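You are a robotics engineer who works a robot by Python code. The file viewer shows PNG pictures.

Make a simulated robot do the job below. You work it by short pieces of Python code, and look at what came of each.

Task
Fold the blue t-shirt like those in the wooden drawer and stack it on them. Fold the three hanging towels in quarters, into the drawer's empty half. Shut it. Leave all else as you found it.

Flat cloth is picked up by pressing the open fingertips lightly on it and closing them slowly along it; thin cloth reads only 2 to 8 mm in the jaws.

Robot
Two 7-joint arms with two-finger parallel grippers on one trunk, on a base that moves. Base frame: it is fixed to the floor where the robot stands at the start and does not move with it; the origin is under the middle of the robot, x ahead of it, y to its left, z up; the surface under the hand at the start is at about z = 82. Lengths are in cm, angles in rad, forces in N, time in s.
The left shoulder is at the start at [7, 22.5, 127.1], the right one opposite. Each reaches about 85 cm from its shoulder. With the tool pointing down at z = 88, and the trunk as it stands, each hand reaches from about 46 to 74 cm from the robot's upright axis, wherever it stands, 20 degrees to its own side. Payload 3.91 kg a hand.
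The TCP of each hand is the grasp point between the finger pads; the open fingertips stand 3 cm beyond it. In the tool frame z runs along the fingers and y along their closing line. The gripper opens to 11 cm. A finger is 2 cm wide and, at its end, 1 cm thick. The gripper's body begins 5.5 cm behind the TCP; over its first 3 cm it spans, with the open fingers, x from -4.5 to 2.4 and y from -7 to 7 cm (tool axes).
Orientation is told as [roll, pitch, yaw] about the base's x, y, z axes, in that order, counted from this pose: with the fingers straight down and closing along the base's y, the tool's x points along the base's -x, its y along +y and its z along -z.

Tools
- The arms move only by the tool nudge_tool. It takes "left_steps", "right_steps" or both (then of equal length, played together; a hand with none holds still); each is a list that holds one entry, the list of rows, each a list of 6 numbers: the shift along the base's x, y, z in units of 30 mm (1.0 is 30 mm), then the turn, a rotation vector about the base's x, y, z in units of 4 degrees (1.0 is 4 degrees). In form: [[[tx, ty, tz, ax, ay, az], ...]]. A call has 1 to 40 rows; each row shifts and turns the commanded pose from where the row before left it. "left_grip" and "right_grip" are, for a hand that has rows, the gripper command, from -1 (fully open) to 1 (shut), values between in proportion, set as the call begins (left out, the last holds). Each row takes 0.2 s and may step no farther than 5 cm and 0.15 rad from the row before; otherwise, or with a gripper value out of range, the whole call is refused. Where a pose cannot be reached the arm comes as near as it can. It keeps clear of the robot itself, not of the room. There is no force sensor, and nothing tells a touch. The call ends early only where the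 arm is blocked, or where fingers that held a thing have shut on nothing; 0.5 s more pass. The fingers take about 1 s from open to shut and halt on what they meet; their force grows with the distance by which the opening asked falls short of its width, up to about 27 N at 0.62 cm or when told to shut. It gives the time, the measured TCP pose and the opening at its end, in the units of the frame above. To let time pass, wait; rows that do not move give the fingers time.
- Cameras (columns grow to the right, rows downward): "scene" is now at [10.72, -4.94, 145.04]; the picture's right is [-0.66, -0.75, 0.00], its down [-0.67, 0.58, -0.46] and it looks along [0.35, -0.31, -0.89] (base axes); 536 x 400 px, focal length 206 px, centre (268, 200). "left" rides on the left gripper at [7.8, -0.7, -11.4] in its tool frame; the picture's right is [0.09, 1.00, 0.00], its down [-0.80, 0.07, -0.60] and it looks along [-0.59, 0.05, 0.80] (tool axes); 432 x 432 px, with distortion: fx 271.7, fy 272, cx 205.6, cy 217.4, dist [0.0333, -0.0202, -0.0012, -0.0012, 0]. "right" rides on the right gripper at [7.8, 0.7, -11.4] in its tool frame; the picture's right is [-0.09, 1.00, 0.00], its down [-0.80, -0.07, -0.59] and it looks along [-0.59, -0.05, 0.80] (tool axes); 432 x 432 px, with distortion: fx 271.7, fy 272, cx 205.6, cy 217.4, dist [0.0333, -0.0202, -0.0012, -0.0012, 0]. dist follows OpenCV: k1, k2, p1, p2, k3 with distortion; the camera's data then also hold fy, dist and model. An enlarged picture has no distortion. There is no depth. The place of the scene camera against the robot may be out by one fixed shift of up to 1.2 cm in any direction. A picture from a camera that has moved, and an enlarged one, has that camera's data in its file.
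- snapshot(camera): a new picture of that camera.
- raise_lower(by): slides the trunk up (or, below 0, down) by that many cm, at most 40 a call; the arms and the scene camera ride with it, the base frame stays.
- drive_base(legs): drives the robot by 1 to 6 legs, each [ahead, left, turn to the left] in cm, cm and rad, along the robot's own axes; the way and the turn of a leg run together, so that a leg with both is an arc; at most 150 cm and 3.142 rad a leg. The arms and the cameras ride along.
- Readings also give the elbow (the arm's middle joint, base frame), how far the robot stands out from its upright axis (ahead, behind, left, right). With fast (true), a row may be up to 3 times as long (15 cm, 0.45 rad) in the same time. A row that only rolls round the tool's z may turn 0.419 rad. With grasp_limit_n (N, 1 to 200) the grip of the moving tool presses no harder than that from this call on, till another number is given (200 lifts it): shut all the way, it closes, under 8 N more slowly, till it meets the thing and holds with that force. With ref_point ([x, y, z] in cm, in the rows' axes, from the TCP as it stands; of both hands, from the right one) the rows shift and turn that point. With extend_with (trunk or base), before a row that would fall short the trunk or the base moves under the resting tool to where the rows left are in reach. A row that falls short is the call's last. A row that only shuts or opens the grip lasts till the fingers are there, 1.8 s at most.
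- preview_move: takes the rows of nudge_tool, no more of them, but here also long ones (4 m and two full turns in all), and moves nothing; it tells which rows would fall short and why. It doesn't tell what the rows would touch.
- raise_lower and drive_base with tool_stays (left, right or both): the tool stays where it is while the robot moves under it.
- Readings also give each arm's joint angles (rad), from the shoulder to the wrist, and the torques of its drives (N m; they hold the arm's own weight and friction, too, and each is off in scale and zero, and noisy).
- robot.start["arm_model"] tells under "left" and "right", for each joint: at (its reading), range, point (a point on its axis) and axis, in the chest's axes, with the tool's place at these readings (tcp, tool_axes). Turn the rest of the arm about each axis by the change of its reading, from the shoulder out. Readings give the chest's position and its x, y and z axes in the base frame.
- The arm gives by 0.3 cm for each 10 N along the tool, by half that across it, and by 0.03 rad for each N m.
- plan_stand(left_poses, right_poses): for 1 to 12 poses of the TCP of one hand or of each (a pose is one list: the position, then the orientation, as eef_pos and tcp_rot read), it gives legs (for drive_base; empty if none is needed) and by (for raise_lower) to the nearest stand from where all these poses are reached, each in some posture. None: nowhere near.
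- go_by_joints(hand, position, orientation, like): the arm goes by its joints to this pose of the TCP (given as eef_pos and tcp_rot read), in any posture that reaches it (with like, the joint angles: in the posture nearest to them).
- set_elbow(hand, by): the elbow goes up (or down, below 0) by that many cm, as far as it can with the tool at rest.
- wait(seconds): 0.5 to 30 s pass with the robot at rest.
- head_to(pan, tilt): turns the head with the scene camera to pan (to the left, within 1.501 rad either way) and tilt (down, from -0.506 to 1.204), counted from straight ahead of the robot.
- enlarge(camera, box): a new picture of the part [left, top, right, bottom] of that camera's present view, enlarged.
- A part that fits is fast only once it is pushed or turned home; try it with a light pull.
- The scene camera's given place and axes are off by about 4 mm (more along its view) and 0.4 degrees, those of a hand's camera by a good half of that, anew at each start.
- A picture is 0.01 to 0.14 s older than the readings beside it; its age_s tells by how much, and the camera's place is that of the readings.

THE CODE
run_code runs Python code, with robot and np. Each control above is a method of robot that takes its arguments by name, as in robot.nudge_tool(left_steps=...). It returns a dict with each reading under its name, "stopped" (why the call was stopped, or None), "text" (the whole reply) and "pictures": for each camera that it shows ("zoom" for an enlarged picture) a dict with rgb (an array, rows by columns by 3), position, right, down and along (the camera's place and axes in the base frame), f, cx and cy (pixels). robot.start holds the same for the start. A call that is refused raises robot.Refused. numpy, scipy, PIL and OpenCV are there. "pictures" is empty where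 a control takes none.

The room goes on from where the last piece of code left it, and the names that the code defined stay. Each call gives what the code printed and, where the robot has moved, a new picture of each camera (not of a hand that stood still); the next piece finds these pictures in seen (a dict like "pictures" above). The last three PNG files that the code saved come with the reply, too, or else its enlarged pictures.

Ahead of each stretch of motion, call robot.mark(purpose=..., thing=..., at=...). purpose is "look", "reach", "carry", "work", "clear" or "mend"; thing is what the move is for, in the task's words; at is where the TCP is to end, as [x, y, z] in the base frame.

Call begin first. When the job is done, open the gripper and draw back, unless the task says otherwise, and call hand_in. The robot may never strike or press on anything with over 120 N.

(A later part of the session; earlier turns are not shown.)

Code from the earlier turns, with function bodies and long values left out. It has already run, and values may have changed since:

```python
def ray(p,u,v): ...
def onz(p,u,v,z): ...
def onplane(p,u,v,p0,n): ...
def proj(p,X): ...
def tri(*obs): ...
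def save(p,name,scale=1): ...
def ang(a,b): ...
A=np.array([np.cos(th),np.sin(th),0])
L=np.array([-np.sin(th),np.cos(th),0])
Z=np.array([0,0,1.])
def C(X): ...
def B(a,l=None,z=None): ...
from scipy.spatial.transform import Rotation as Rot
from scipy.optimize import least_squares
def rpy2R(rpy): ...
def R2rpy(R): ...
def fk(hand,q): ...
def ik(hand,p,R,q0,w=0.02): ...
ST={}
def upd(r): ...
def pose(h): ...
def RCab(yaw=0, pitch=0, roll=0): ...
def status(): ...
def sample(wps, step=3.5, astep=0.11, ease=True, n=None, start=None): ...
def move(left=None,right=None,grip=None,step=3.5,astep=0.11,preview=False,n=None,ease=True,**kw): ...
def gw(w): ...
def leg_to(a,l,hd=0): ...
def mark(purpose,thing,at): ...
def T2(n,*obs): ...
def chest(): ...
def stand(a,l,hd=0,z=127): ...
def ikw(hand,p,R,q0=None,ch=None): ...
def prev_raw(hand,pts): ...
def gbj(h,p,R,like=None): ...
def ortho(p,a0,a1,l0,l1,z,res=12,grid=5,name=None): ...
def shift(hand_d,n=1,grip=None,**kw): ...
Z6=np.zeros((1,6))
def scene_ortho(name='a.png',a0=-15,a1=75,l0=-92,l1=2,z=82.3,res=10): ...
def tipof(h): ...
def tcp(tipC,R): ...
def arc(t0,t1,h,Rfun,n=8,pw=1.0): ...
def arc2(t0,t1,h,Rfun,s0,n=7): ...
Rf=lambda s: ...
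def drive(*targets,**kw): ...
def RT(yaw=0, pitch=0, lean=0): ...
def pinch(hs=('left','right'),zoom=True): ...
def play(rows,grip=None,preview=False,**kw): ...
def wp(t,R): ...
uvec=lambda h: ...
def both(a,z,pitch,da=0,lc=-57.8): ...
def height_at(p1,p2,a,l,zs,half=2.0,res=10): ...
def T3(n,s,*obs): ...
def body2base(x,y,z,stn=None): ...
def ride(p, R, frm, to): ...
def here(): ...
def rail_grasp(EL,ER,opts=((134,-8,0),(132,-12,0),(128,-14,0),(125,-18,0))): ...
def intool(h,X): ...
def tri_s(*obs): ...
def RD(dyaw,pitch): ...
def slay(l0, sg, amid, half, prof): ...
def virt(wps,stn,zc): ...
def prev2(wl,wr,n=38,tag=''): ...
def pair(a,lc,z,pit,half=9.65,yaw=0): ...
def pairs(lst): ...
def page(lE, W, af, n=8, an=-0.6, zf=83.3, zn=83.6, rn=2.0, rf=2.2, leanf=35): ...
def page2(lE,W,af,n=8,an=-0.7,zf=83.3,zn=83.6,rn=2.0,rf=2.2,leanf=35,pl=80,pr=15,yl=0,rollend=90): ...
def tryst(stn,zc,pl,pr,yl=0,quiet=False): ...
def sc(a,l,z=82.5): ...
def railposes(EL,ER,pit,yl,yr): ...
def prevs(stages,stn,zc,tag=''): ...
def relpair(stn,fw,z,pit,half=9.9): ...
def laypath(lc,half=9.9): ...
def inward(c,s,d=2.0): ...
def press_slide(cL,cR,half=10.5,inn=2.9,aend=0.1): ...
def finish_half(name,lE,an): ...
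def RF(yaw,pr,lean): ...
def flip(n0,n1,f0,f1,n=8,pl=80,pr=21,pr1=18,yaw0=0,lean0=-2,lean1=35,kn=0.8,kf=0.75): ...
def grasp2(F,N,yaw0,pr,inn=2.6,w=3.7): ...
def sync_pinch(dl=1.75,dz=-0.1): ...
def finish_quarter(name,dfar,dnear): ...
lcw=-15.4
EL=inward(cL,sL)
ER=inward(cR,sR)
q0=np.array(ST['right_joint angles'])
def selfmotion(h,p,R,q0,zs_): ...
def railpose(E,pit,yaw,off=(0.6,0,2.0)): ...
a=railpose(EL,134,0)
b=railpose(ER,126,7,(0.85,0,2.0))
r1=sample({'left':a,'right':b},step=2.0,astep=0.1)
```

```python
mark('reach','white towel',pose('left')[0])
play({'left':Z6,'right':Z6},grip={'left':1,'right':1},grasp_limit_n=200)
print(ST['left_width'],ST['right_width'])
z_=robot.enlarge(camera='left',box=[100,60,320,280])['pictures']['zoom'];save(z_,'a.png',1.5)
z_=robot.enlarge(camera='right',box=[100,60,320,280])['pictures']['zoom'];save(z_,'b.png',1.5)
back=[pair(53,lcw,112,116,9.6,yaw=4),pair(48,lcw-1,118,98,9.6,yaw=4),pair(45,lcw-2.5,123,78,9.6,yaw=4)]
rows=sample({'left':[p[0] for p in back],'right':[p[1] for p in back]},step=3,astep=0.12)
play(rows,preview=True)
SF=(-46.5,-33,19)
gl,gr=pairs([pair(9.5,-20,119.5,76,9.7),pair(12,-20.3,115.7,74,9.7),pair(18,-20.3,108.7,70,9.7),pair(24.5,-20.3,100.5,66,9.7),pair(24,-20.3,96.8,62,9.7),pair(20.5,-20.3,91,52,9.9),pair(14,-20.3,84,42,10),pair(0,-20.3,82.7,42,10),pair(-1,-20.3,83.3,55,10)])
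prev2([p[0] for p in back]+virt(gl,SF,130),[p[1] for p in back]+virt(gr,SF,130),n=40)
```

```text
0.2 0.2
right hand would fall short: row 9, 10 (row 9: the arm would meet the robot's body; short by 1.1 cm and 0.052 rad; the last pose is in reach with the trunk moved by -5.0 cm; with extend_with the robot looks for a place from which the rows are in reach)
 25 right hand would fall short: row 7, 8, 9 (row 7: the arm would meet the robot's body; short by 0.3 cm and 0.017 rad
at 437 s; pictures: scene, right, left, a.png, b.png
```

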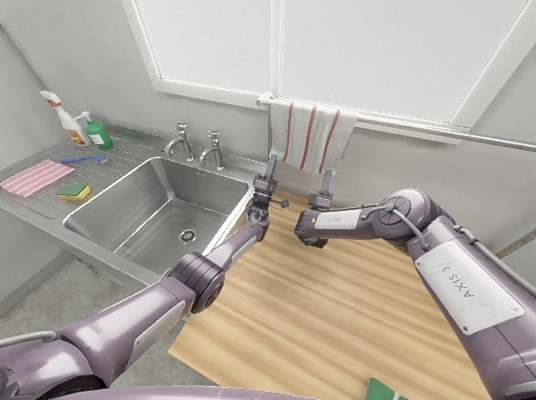

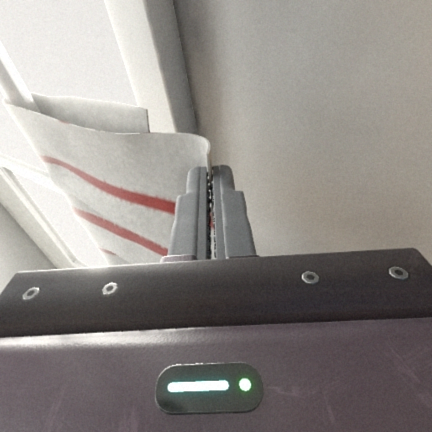

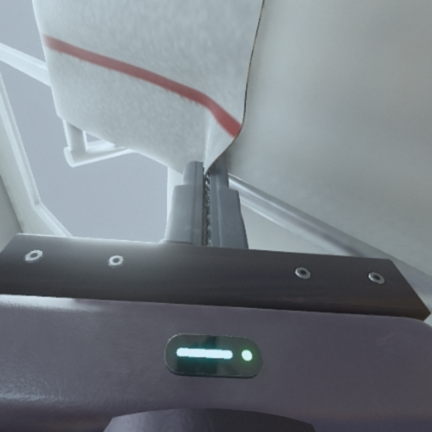

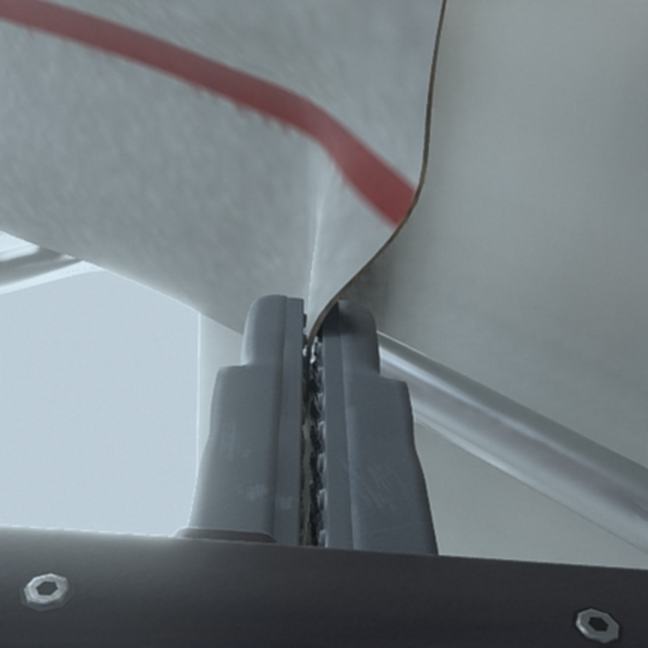

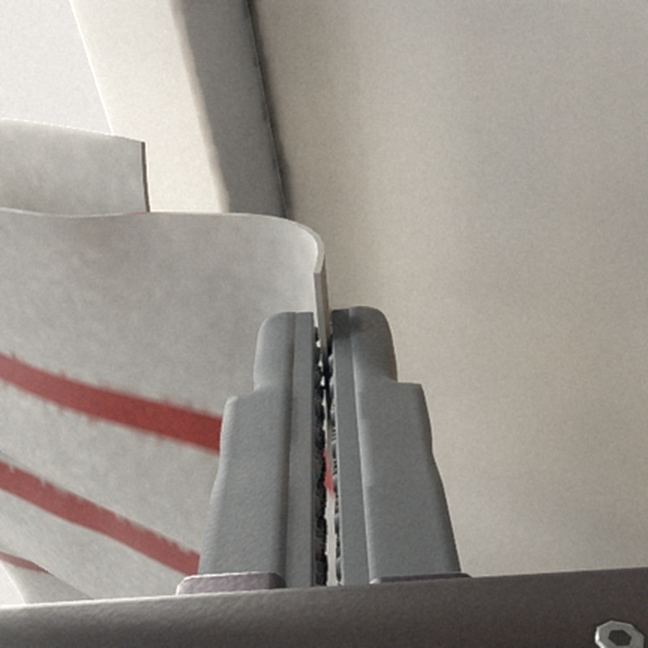

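```python
back=[pair(53,lcw,112,116,9.6,yaw=5),pair(48,lcw-1,118,100,9.6,yaw=10),pair(45,lcw-2,123,82,9.6,yaw=13)]
rows=sample({'left':[p[0] for p in back],'right':[p[1] for p in back]},step=3,astep=0.12)
if 'every row' in play(rows,preview=True)['text']:
    mark('carry','white towel',B(7,-17,123))
    play(rows)
    print(ST['left_width'],ST['right_width'],ST['stopped'])
    if min(ST['left_width'],ST['right_width'])>0.1 and not ST['stopped']:
        drive(SF)
    status();print(tipof('left'),tipof('right'))
```

```text
every row is in reach
0.2 0.2 None
left C [  4.17  -7.59 123.53] z-ax [ 0.96  0.23 -0.14] y-ax [-0.14 -0.03 -0.99] w 0.2 q [ 0.53  0.36 -0.87  2.2   0.98 -1.06  1.44] elb [-35.09   4.57 106.1 ]
right C [  9.02 -26.31 123.46] z-ax [ 0.96  0.23 -0.14] y-ax [-0.13 -0.03 -0.99] w 0.2 q [ 1.2   0.78 -1.13  2.25 -1.01 -1.5   0.7 ] elb [ -5.88 -63.65 122.8 ]
base [-46.23 -32.82] hd 18.7 chest z 130.07 t 443.2 stopped None
[  7.06  -6.9  123.1 ] [ 11.91 -25.6  123.05]
at 443 s; pictures: scene, right, left
```

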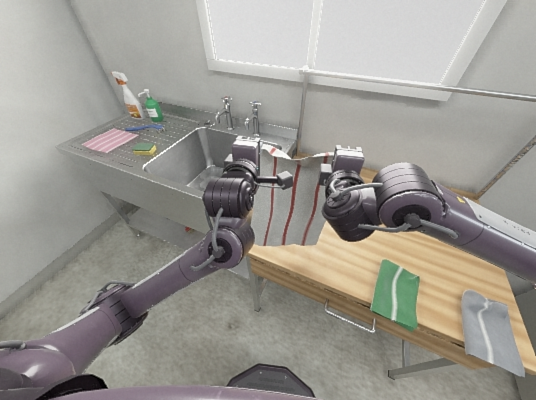

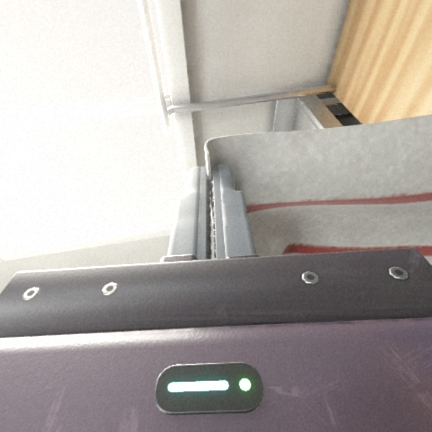

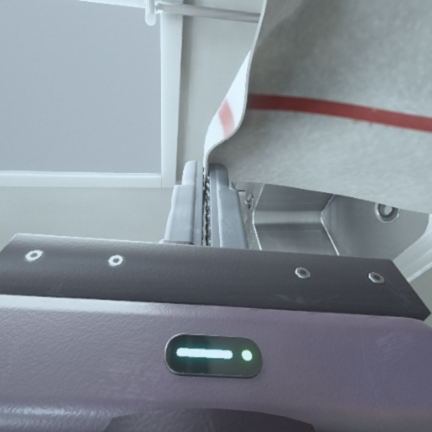

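```python
lc=-20.3
lay=[pair(9.5,-19.3,119.8,79,9.65,yaw=3),pair(12,lc,115.7,75,9.7),pair(18,lc,108.7,70,9.7),pair(24.5,lc,100.5,66,9.7)]
gl,gr=pairs(lay)
rows=sample({'left':gl,'right':gr},step=2.2,astep=0.07);print(len(rows['left']));play(rows,preview=True)
rest=[pair(24,lc,96.8,62,9.7),pair(20.5,lc,91,52,9.9),pair(14,lc,84,42,10),pair(0,lc,82.7,42,10),pair(-1,lc,83.3,55,10)]
gl2,gr2=pairs(lay+rest);prev2(gl2,gr2,n=40)
_=selfmotion('right',*pose('right'),ST['right_joint angles'],np.arange(121,103,-3))
zs=robot.enlarge(camera='scene',box=[215,135,375,255])['pictures']['zoom'];save(zs,'a.png',2)
```

```text
16
right hand would fall short: row 3, 4 (row 3: the arm would meet the robot's body; short by 0.9 cm and 0.035 rad; another posture of the arm reaches the last pose; with extend_with the robot looks for a place from which the rows are in reach)
 18 right hand would fall short: row 2 (row 2: the arm would meet the robot's body; short by 2.6 cm and 0.087 rad
121 [ 1.15  0.66 -1.01  2.2  -1.46 -1.53  1.03] [ -5.26 -60.42 121.  ]
118 [ 1.04  0.56 -0.87  2.17 -1.7  -1.59  1.14] [ -5.74 -57.97 118.  ]
115 [ 0.93  0.46 -0.74  2.15 -1.86 -1.67  1.15] [ -6.85 -55.75 115.  ]
112 [ 0.83  0.35 -0.6   2.13 -1.99 -1.74  1.13] [ -8.55 -53.17 112.  ]
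109 [ 0.72  0.19 -0.45  2.11 -2.13 -1.84  1.06] [-11.18 -49.59 109.  ]
106 [ 0.56 -0.17 -0.16  2.08 -2.38 -2.04  0.86] [-17.69 -40.81 106.23]
at 447 s; pictures: scene, a.png
```

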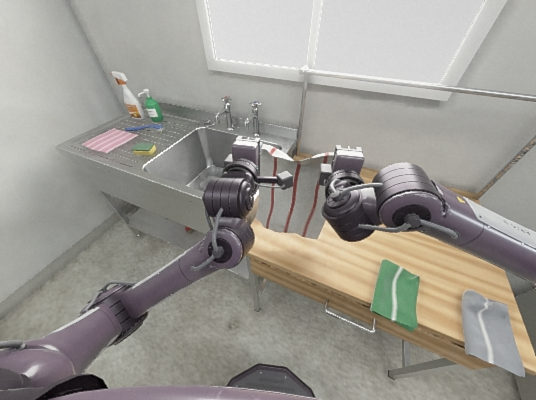

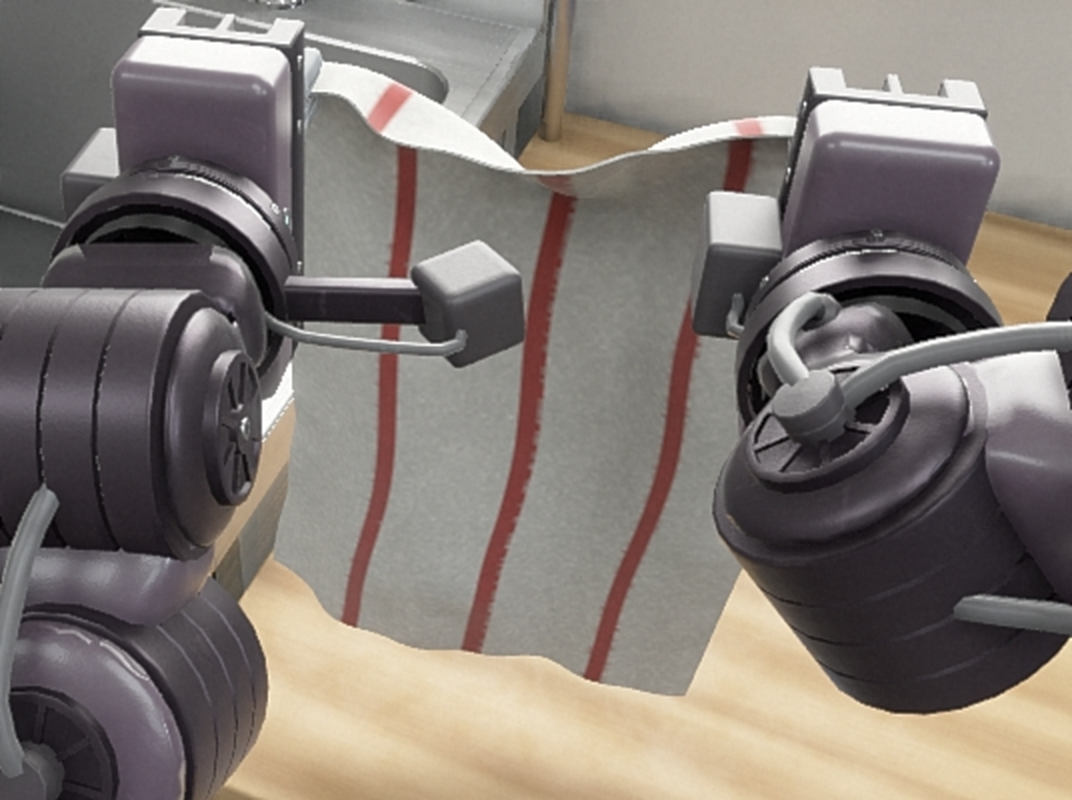

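```python
def pair2(a,lc,z,pit,half,yl=0,yr=0,yaw=0):
    c,s=np.cos(np.radians(yaw)),np.sin(np.radians(yaw))
    return wp((a-s*half,lc+c*half,z),RCab(yl,pit,-90)),wp((a+s*half,lc-c*half,z),RCab(yr,pit,-90))
opts={}
for nm,ys,ps in (('a',(12,10,5,0),(79,75,70,66)),('b',(13,13,9,3),(79,75,70,66)),('c',(12,10,5,0),(74,67,64,62)),('d',(14,14,10,4),(74,67,64,62))):
    lay=[pair2(9.8,-19.3,119.8,ps[0],9.65,5,ys[0],3),pair2(12.3,lc,115.7,ps[1],9.7,0,ys[1]),pair2(18,lc,108.7,ps[2],9.7,0,ys[2]),pair2(24.5,lc,100.5,ps[3],9.7,0,ys[3])]
    gl,gr=pairs(lay);rows=sample({'left':gl,'right':gr},step=2.2,astep=0.07);opts[nm]=(rows,gl)
    print(nm,len(rows['left']),end=' ');play(rows,preview=True)
    gl2,gr2=pairs(lay+rest);prev2(gl2,gr2,n=40)
```

```text
a 16 every row is in reach
 17 every row is in reach
b 16 every row is in reach
 17 every row is in reach
c 16 every row is in reach
 18 every row is in reach
d 16 every row is in reach
 18 every row is in reach
at 449 s; pictures: scene
```

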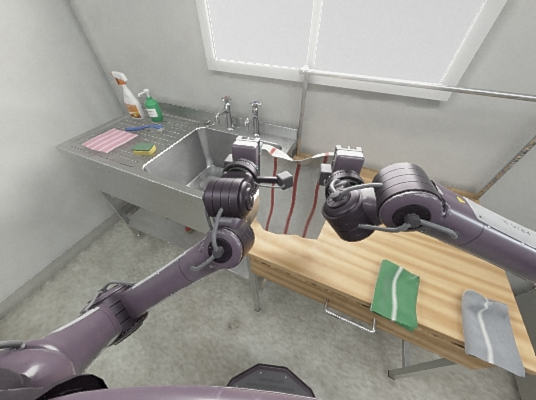

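```python
fw=np.cos(np.radians(14.5))*A+np.sin(np.radians(14.5))*L
p0=B((tipof('left')+tipof('right'))/2)
for d in(0,1.5,3):
    a_=C(onplane(zs,274/2,560/2,p0+d*fw,fw));b_=C(onplane(zs,686/2,695/2,p0+d*fw,fw));print(d,a_,b_,np.linalg.norm(a_-b_).round(1))
rows,gl=opts['c']
mark('work','white towel',gl[-1][0])
play(rows)
status();print(tipof('left'),tipof('right'))
zz=scene_ortho('a.png',-8,35,-42,1,82.3,res=16)
```

```text
0 [ 6.5  -4.71 94.25] [ 12.11 -26.4   87.41] 23.4
1.5 [ 7.85 -3.94 92.32] [ 13.65 -26.37  85.25] 24.2
3 [ 9.2  -3.16 90.39] [ 15.2  -26.35  83.09] 25.0
left C [ 21.79 -10.71 101.9 ] z-ax [ 0.88  0.   -0.47] y-ax [-0.47  0.01 -0.88] w 0.2 q [ 0.48 -0.13 -0.37  1.32  0.04 -0.72  1.62] elb [-30.96  -8.52 104.6 ]
right C [ 21.81 -30.06 101.98] z-ax [ 0.88  0.   -0.47] y-ax [-0.47 -0.   -0.88] w 0.2 q [ 1.18  0.74 -1.54  1.69 -0.35 -1.21  0.43] elb [ -5.9  -62.75 121.3 ]
base [-46.23 -32.82] hd 18.7 chest z 130.13 t 452.8 stopped None
[ 24.45 -10.71 100.5 ] [ 24.46 -30.06 100.57]
at 453 s; pictures: scene, right, left, a.png
```

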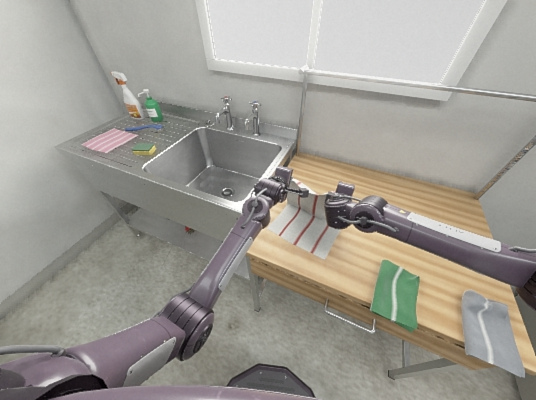

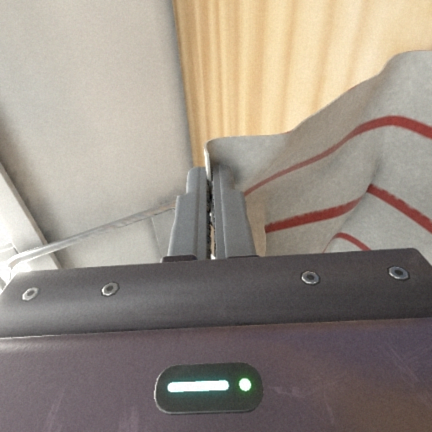

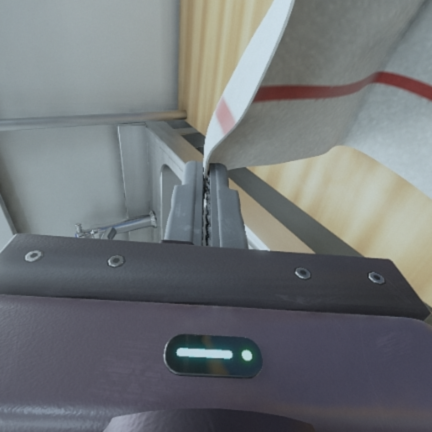

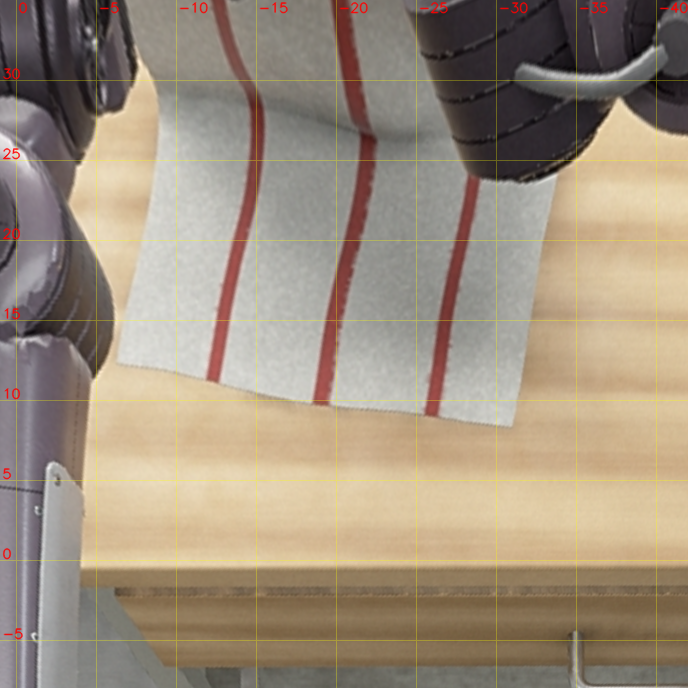

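```python
fb=[pair2(24,-20.8,96.8,60,9.9,-2,0,-4),pair2(20.3,-20.2,91,52,10.2,-5,-2,-8),pair2(15.8,-19.5,86.2,45,10.35,-7,-4,-9),pair2(13.6,-19.15,84.0,42,10.35,-7,-4,-9)]
gl,gr=pairs(fb);rows=sample({'left':gl,'right':gr},step=2.2,astep=0.07)
if 'every row' in play(rows,preview=True)['text']:
    mark('work','white towel',gl[-1][0])
    play(rows)
    status();print(tipof('left'),tipof('right'))
    zz=scene_ortho('a.png',-8,35,-42,1,82.3,res=16)
    pl_=robot.snapshot(camera='left')['pictures']['left'];save(pl_,'b.png',2)
    pr_=robot.snapshot(camera='right')['pictures']['right'];save(pr_,'c.png',2)
```

```text
every row is in reach
left C [13.3  -8.51 86.23] z-ax [ 0.66 -0.08 -0.75] y-ax [-0.74  0.08 -0.67] w 0.2 q [ 0.32 -0.06 -0.26  1.26 -0.22 -0.84  1.62] elb [-35.62  -7.6  102.3 ]
right C [ 10.01 -29.1   86.19] z-ax [ 0.66 -0.04 -0.75] y-ax [-0.74  0.05 -0.67] w 0.2 q [ 0.78  0.62 -1.35  1.62 -0.53 -1.25  0.59] elb [-10.04 -60.76 112.3 ]
base [-46.23 -32.82] hd 18.7 chest z 130.08 t 457.3 stopped None
[15.28 -8.76 83.99] [ 12.   -29.23  83.95]
at 457 s; pictures: scene, right, left, a.png, b.png, c.png
```

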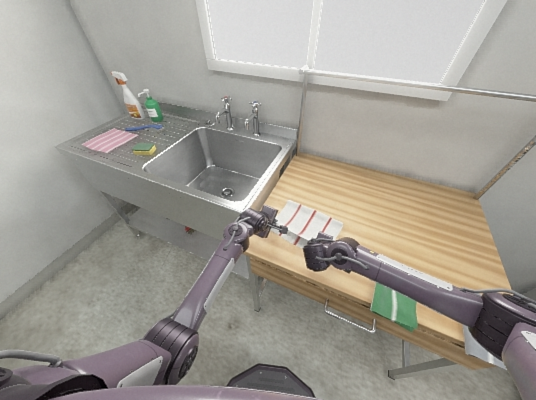

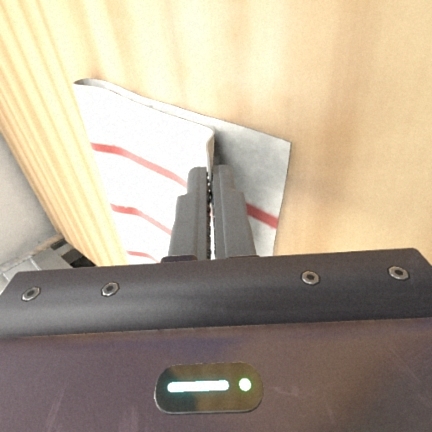

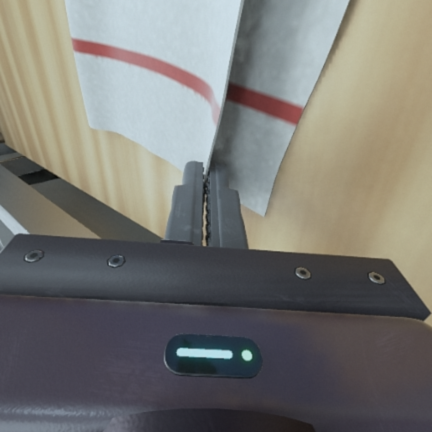

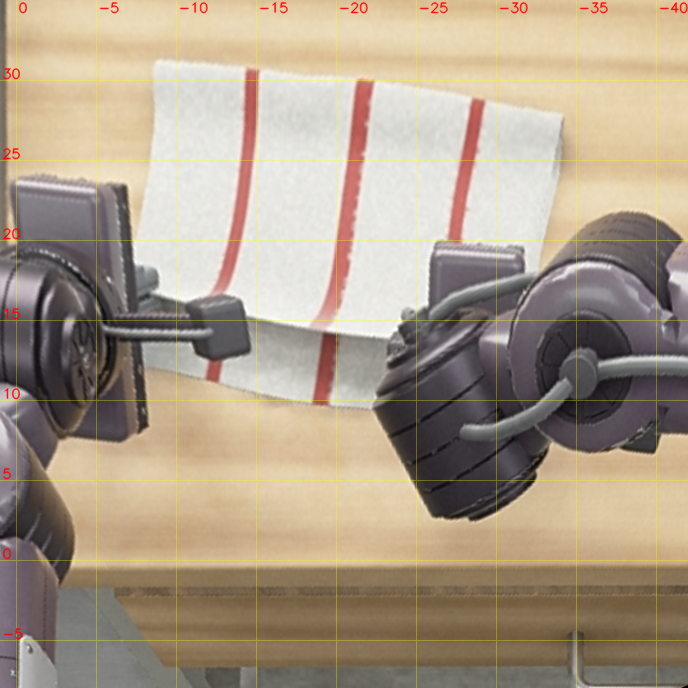

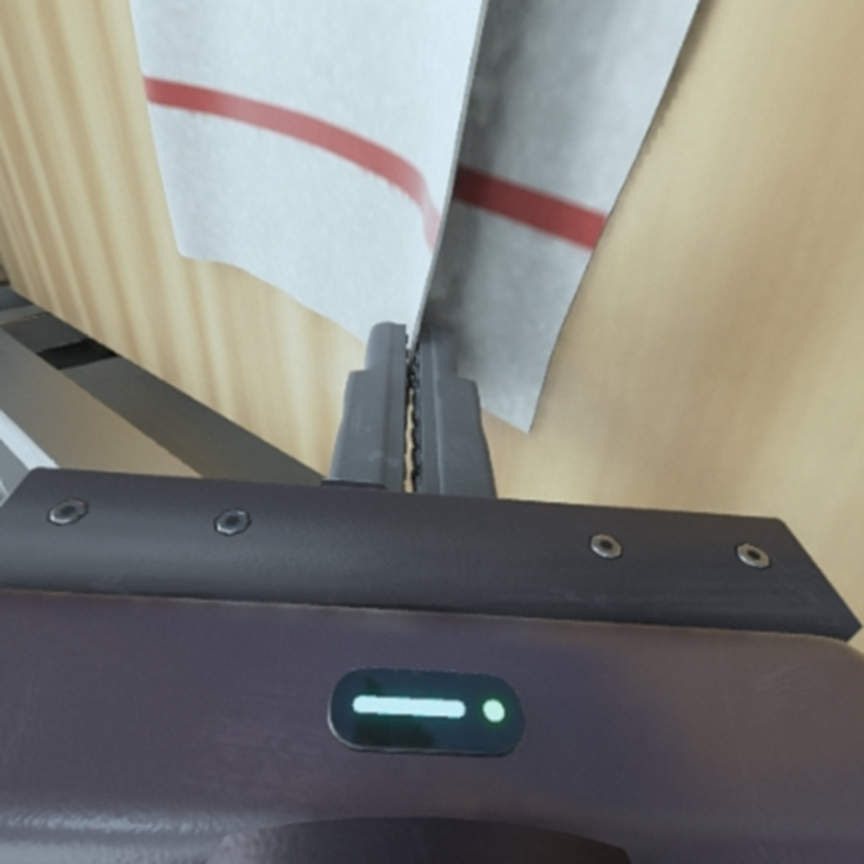

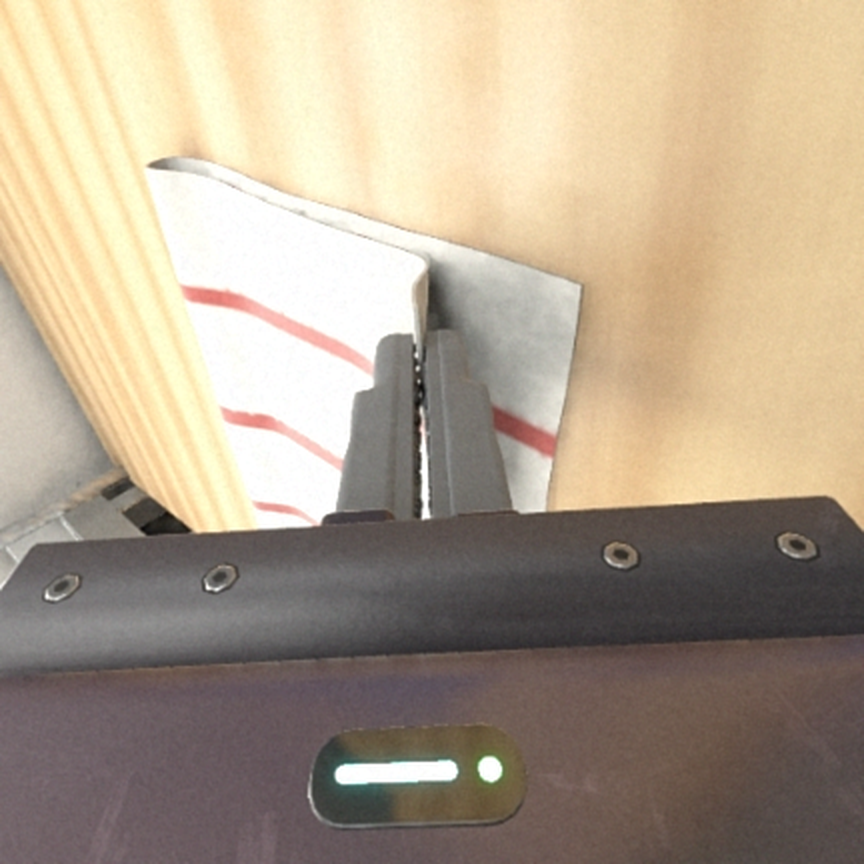

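```python
cL=C(onz(pl_,265,216.5,82.15));cR=C(onz(pr_,291,142.5,82.15));print(cL,cR,np.linalg.norm(cL-cR))
mid=(cL+cR)/2;v=(cL-cR)/np.linalg.norm(cL-cR);yw=np.degrees(np.arctan2(-v[0],v[1]));ax=np.array([v[1],-v[0],0])
m=mid+2.85*ax;print(yw,m)
g1=pair2(m[0],m[1]-0.15,82.62,42,10.35,-7,-4,yw)
r1=sample({'left':[g1[0]],'right':[g1[1]]},step=0.7)
lce=m[1]-0.15+0.3
g2=[pair2(m[0]*0.45,lce,82.62,42,10.35,-2,-1,yw*0.3),pair2(0.15,lce,82.62,42,10.35,0,0,0)]
r2=sample(dict(zip(('left','right'),pairs(g2))),step=1.3,start={'left':g1[0],'right':g1[1]})
rows={h:np.vstack([r1[h],r2[h]]) for h in r1}
if 'every row' in play(rows,preview=True)['text']:
    mark('work','white towel',g2[-1][0][0])
    play(rows)
    print(tipof('left'),tipof('right'),ST['left_width'],ST['right_width'])
    zz=scene_ortho('a.png',-10,25,-42,1,82.5,res=16)
    pl_=robot.snapshot(camera='left')['pictures']['left'];save(pl_,'b.png',2)
    pr_=robot.snapshot(camera='right')['pictures']['right'];save(pr_,'c.png',2)
```

```text
[12.01 -6.49 82.15] [  7.67 -31.34  82.15] 25.22736849590765
-9.90054907720048 [ 12.65 -19.41  82.15]
every row is in reach
[ 0.19 -8.97 82.93] [  0.32 -29.63  82.91] 0.2 0.2
at 461 s; pictures: scene, right, left, a.png, b.png, c.png
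```

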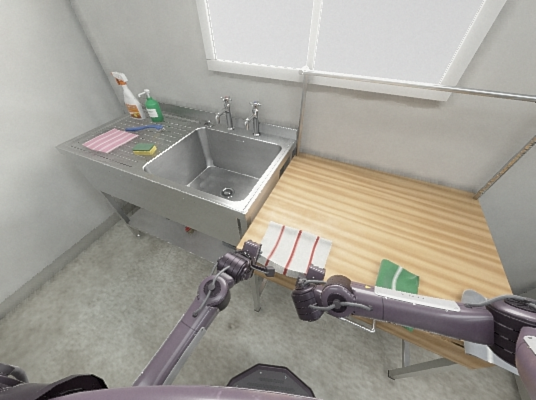

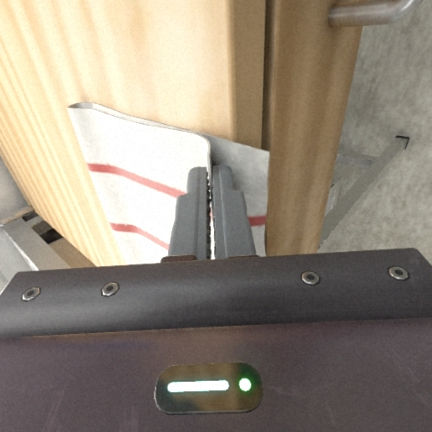

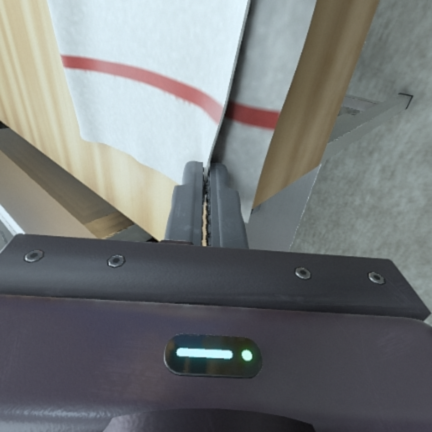

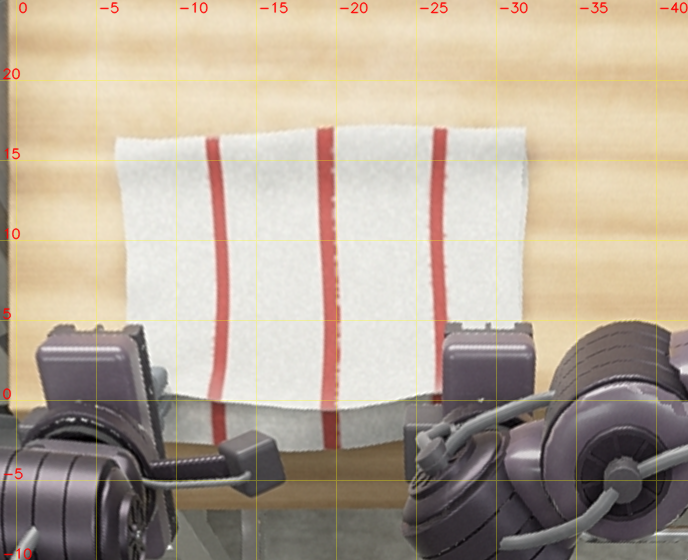

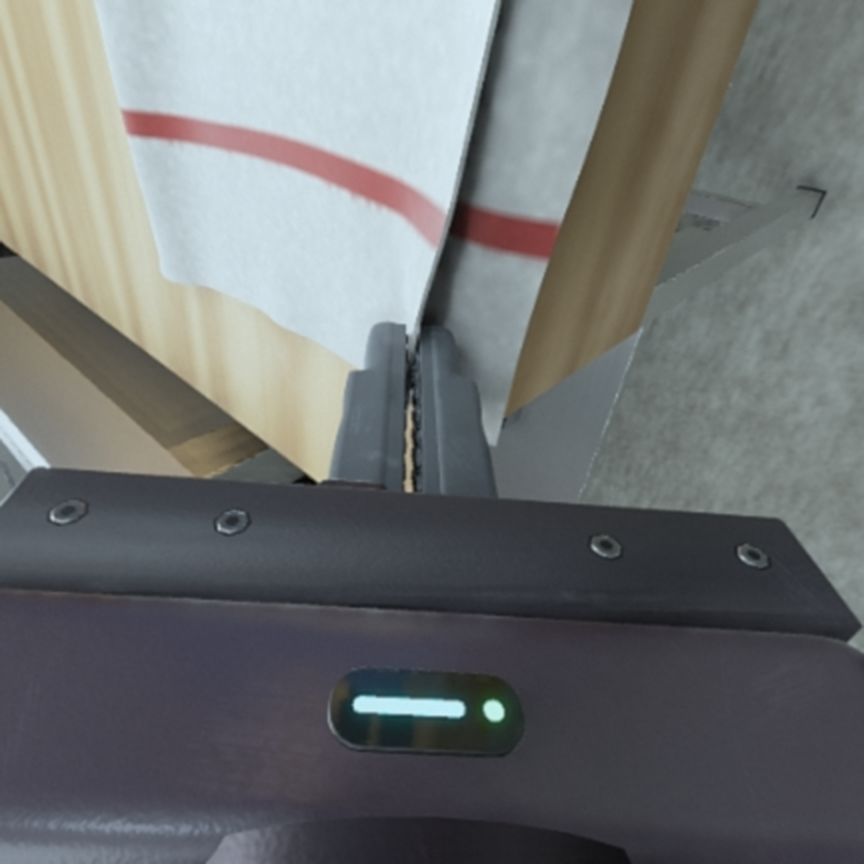

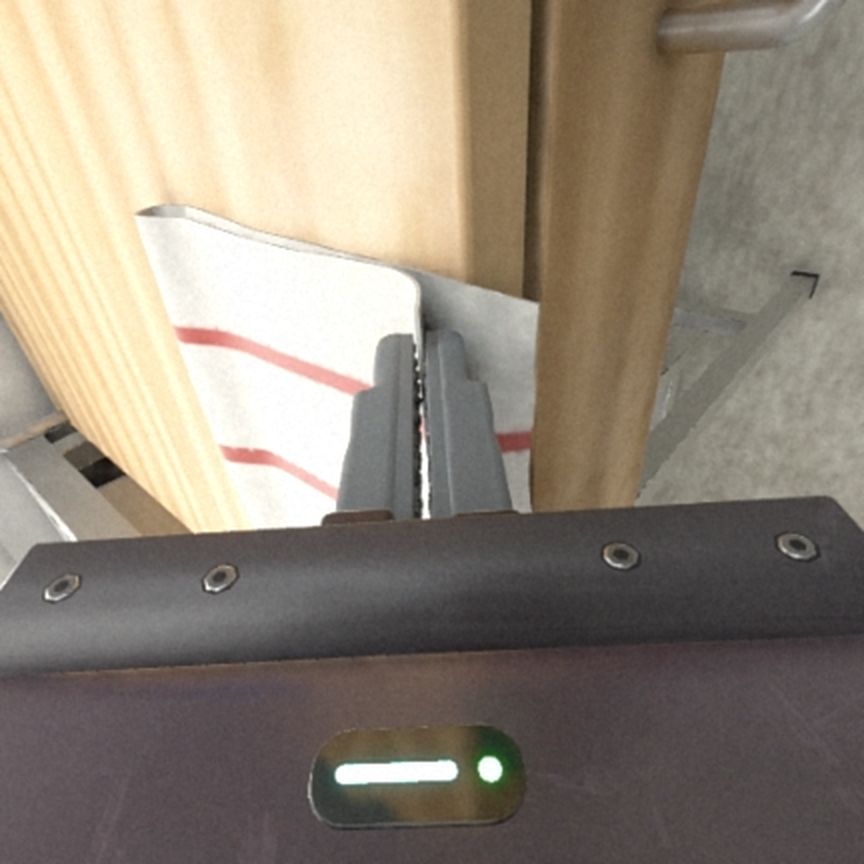

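```python
tl,tr=tipof('left'),tipof('right');R55=RCab(0,55,-90)
gl=[wp((tl[0],tl[1],83.8),RCab(0,46,-90)),wp((-1.0,tl[1],83.6),R55)]
gr=[wp((tr[0],tr[1],83.8),RCab(0,46,-90)),wp((-1.0,tr[1],83.6),R55)]
rows=sample({'left':gl,'right':gr},step=0.7,astep=0.07)
if 'every row' in play(rows,preview=True)['text']:
    mark('work','white towel',gl[-1][0]);play(rows)
status()
tl,tr=tipof('left'),tipof('right');lE=-6.5;an=15.6
gl=[wp((-3.4,tl[1],83.3),RCab(0,58,-90)),wp((-6.3,tl[1],83.5),RCab(0,65,-90)),wp((-7,lE-1.8,83.2),RCab(0,73,-90)),wp((-7,lE-1.8,83.0),RCab(0,80,-90))]
res={}
for yaw0,pr in ((0,18),(8,20),(15,22)):
    gr=[wp((-3.4,tr[1],83.3),RCab(0,56,-90)),wp((-5.5,tr[1]-1,86),RCab(8,50,-84)),wp((2,tr[1]+5,90),RCab(20,36,-48)),wp((an-2.0,lE-1,88.2),RF(yaw0,pr,-1))]
    rows=sample({'left':gl,'right':gr},step=3.0,astep=0.13);res[yaw0]=(rows,gr);play(rows,preview=True)
    wl,wr=flip((-0.75,lE-1.8,82.2),(-0.75,lE-23,83.8),(14.2,lE-2.4,82.4),(14.2,lE-24.5,83.9),pr=pr,yaw0=yaw0,lean1=44)
    prev2(gl+[wl[0]]+wl,gr+[wp((13.6,lE-0.8,82.35),RF(yaw0,pr,-2))]+wr,n=40,tag=str((yaw0,pr)))
```

```text
every row is in reach
left C [-3.54 -8.88 85.09] z-ax [ 0.81 -0.   -0.58] y-ax [-0.58  0.   -0.81] w 0.2 q [-0.3   0.18 -0.36  1.83  0.03 -0.54  1.64] elb [-54.87  -6.78 101.2 ]
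right C [ -3.59 -29.7   85.04] z-ax [ 0.82  0.   -0.58] y-ax [-0.58 -0.   -0.82] w 0.2 q [ 1.07  0.5  -2.1   1.87 -0.26 -1.6   0.94] elb [ -6.35 -56.54 116.1 ]
base [-46.23 -32.82] hd 18.7 chest z 130.07 t 463.2 stopped None
every row is in reach
(0, 18) 39 every row is in reach
every row is in reach
(8, 20) 38 every row is in reach
every row is in reach
(15, 22) 37 every row is in reach
at 463 s; pictures: scene, right, left
```

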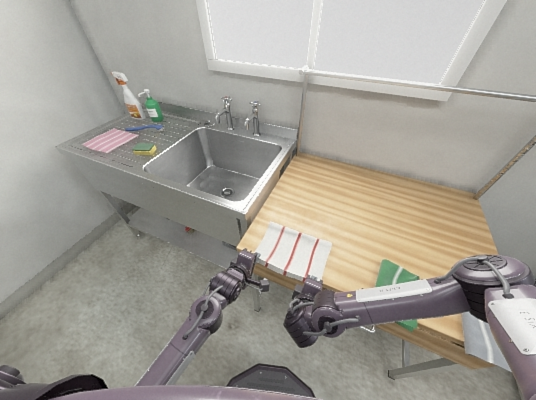

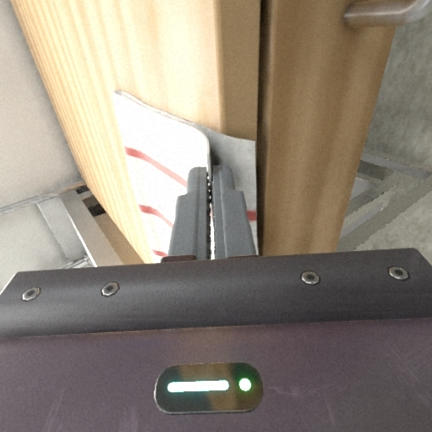

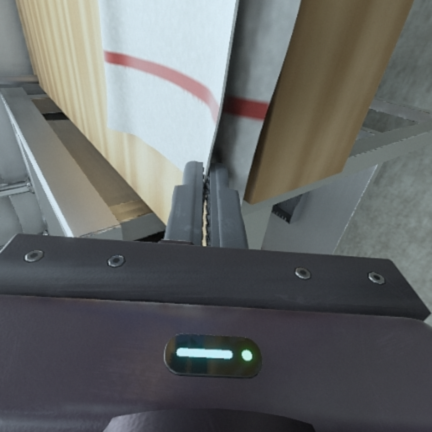

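```python
yaw0,pr=15,22
rows,gr=res[15]
mark('reach','white towel',gr[-1][0])
play({'left':Z6,'right':Z6},grip={'left':gw(1.8),'right':gw(1.8)})
play(rows)
status()
pl_=robot.snapshot(camera='left')['pictures']['left'];save(pl_,'a.png',2)
pr_=robot.snapshot(camera='right')['pictures']['right'];save(pr_,'b.png',2)
zz=scene_ortho('c.png',-10,25,-38,5,82.5,res=18)
```

```text
left C [-9.95 -8.37 83.42] z-ax [ 0.98 -0.   -0.18] y-ax [-0.18  0.   -0.98] w 1.8 q [-0.5   0.26 -0.35  1.7   0.1   0.25  1.65] elb [-60.73  -6.51 103.5 ]
right C [12.53 -7.59 91.03] z-ax [ 0.36  0.08 -0.93] y-ax [-0.26  0.97 -0.02] w 1.8 q [ 0.71 -0.19 -0.64  0.94 -0.08 -1.34  0.79] elb [-15.43 -38.74 109.  ]
base [-46.23 -32.82] hd 18.7 chest z 130.04 t 468.4 stopped None
at 468 s; pictures: scene, right, left, a.png, b.png, c.png
```

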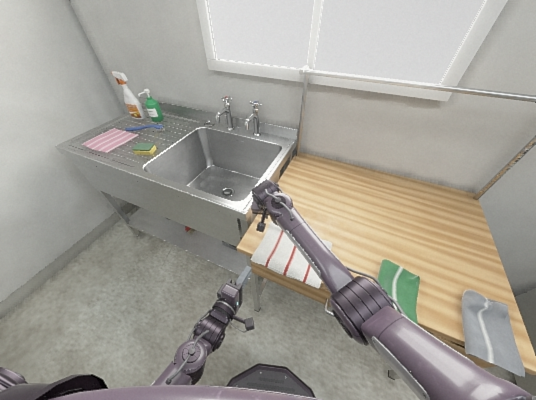

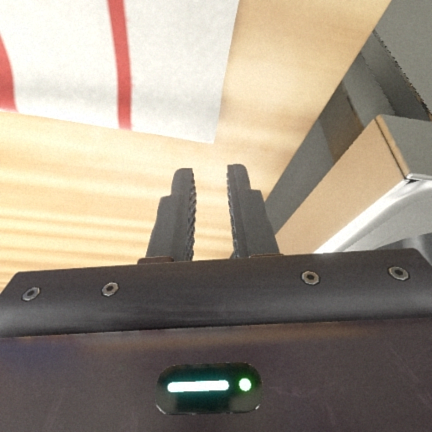

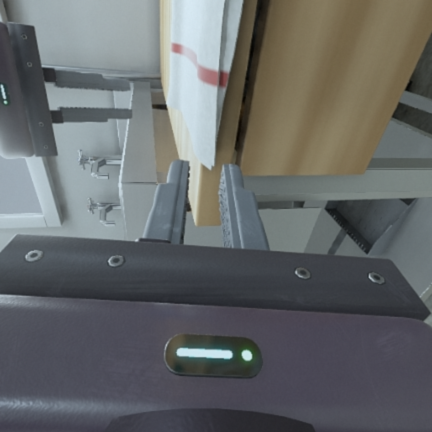

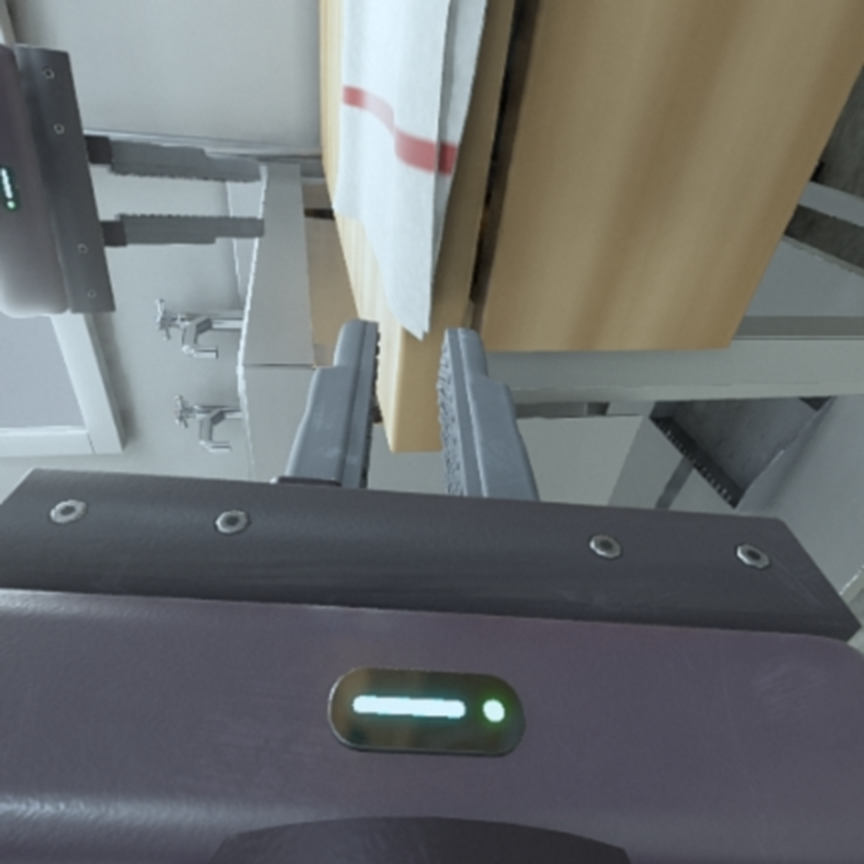

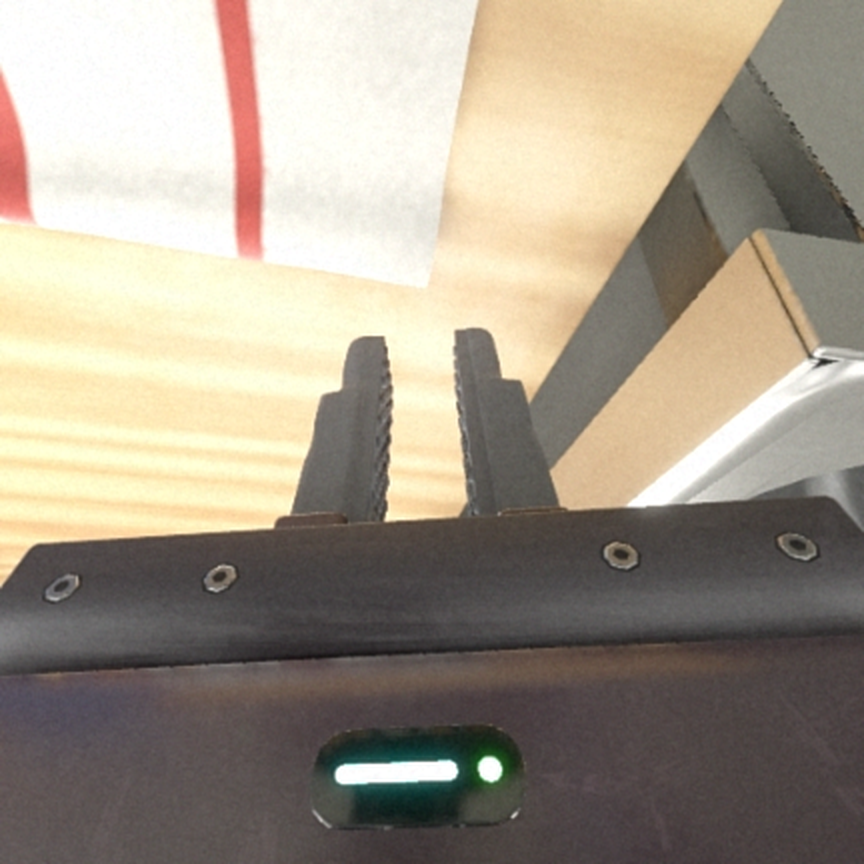

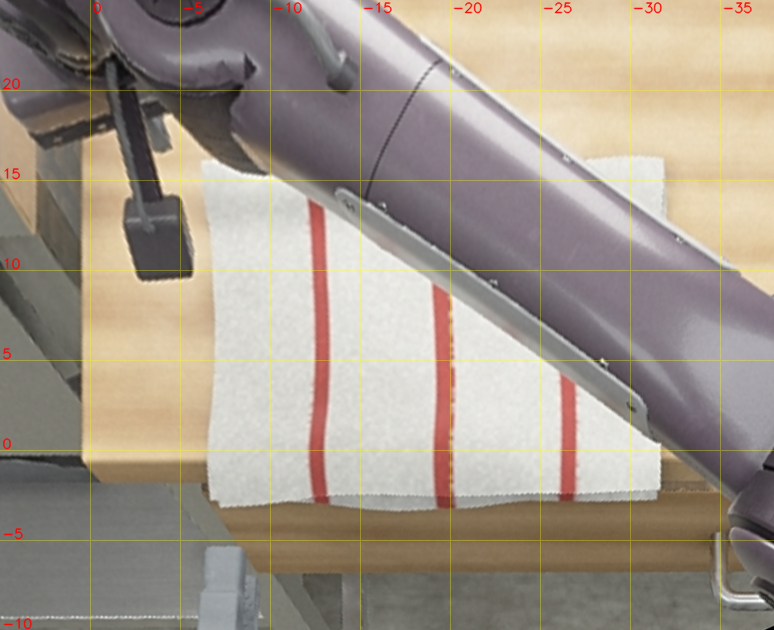

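```python
F=tri_s((pr_,428,288,2),(pl_,335,212,2));N=tri_s((pl_,421,338,2),sc(-3.1,-7.1));N2=tri_s((pl_,430,332,2),sc(-2.7,-6.6));print(F,N,N2)
print('stripe top',tri_s((pl_,439,157,2),sc(-2.6,-12.7)),'bottom',tri_s((pl_,457,158,2),sc(-2.9,-12.8)))
print('sink corner',tri_s((pr_,815,355,2),(pl_,243,365,2)))
F=F[0];N=(N[0]+N2[0])/2
gl,gr,inner=grasp2(F,N,yaw0,pr)
gl=[(p+0.15*Z,R) for p,R in gl]
rows=sample({'left':gl,'right':gr},step=1.0);play(rows,preview=True)
wl,wr=flip((-0.75,N[1]-1.8,82.2),(-0.75,-29.6,83.8),inner,(inner[0],-31,83.9),pr=pr,yaw0=yaw0,lean1=44)
r2=sample({'left':wl,'right':wr},step=2.4,astep=0.14,start={'left':gl[-1],'right':gr[-1]})
play({h:np.vstack([rows[h],r2[h]]) for h in rows},preview=True);
p,R=gr[-1];print([C(p-d*R[:,2]+7*R[:,1]+x*R[:,0]) for d in(5.5,8.5) for x in(-4.5,2.4)])
```

```text
(array([15.18, -6.37, 83.67]), array([0.01, 0.01])) (array([-2.73, -6.77, 81.59]), array([0.07, 0.07])) (array([-1.98, -6.35, 81.06]), array([0.2, 0.2]))
stripe top (array([ -2.14, -12.63,  81.49]), array([0.14, 0.14])) bottom (array([ -2.18, -12.63,  80.9 ]), array([0.16, 0.16]))
sink corner (array([10.04,  1.92, 89.87]), array([0.29, 0.29]))
every row is in reach
every row is in reach
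[array([13.14,  0.24, 91.55]), array([ 6.96, -1.53, 89.04]), array([12.06,  0.07, 94.34]), array([ 5.88, -1.7 , 91.83])]
at 468 s; pictures: scene
```

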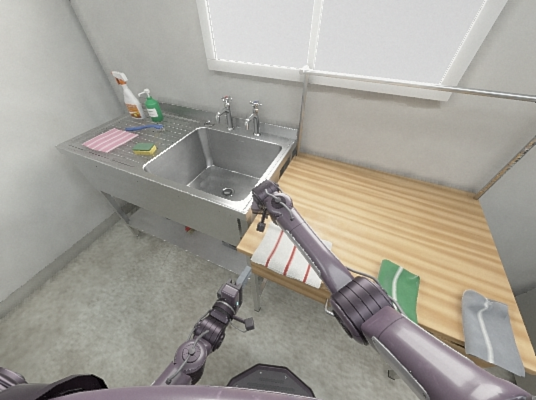

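```python
mark('reach','white towel',gl[-1][0])
play(rows,grip={'left':gw(4.4),'right':gw(3.7)})
print(tipof('left'),tipof('right'),ST['stopped'])
a=robot.enlarge(camera='left',box=[110,80,310,280])['pictures']['zoom'];save(a,'a.png',1.5)
a=robot.enlarge(camera='right',box=[110,80,310,280])['pictures']['zoom'];save(a,'b.png',1.5)
```

```text
[-0.73 -8.35 82.1 ] [14.07 -7.16 82.5 ] None
at 471 s; pictures: scene, right, left, a.png, b.png
```

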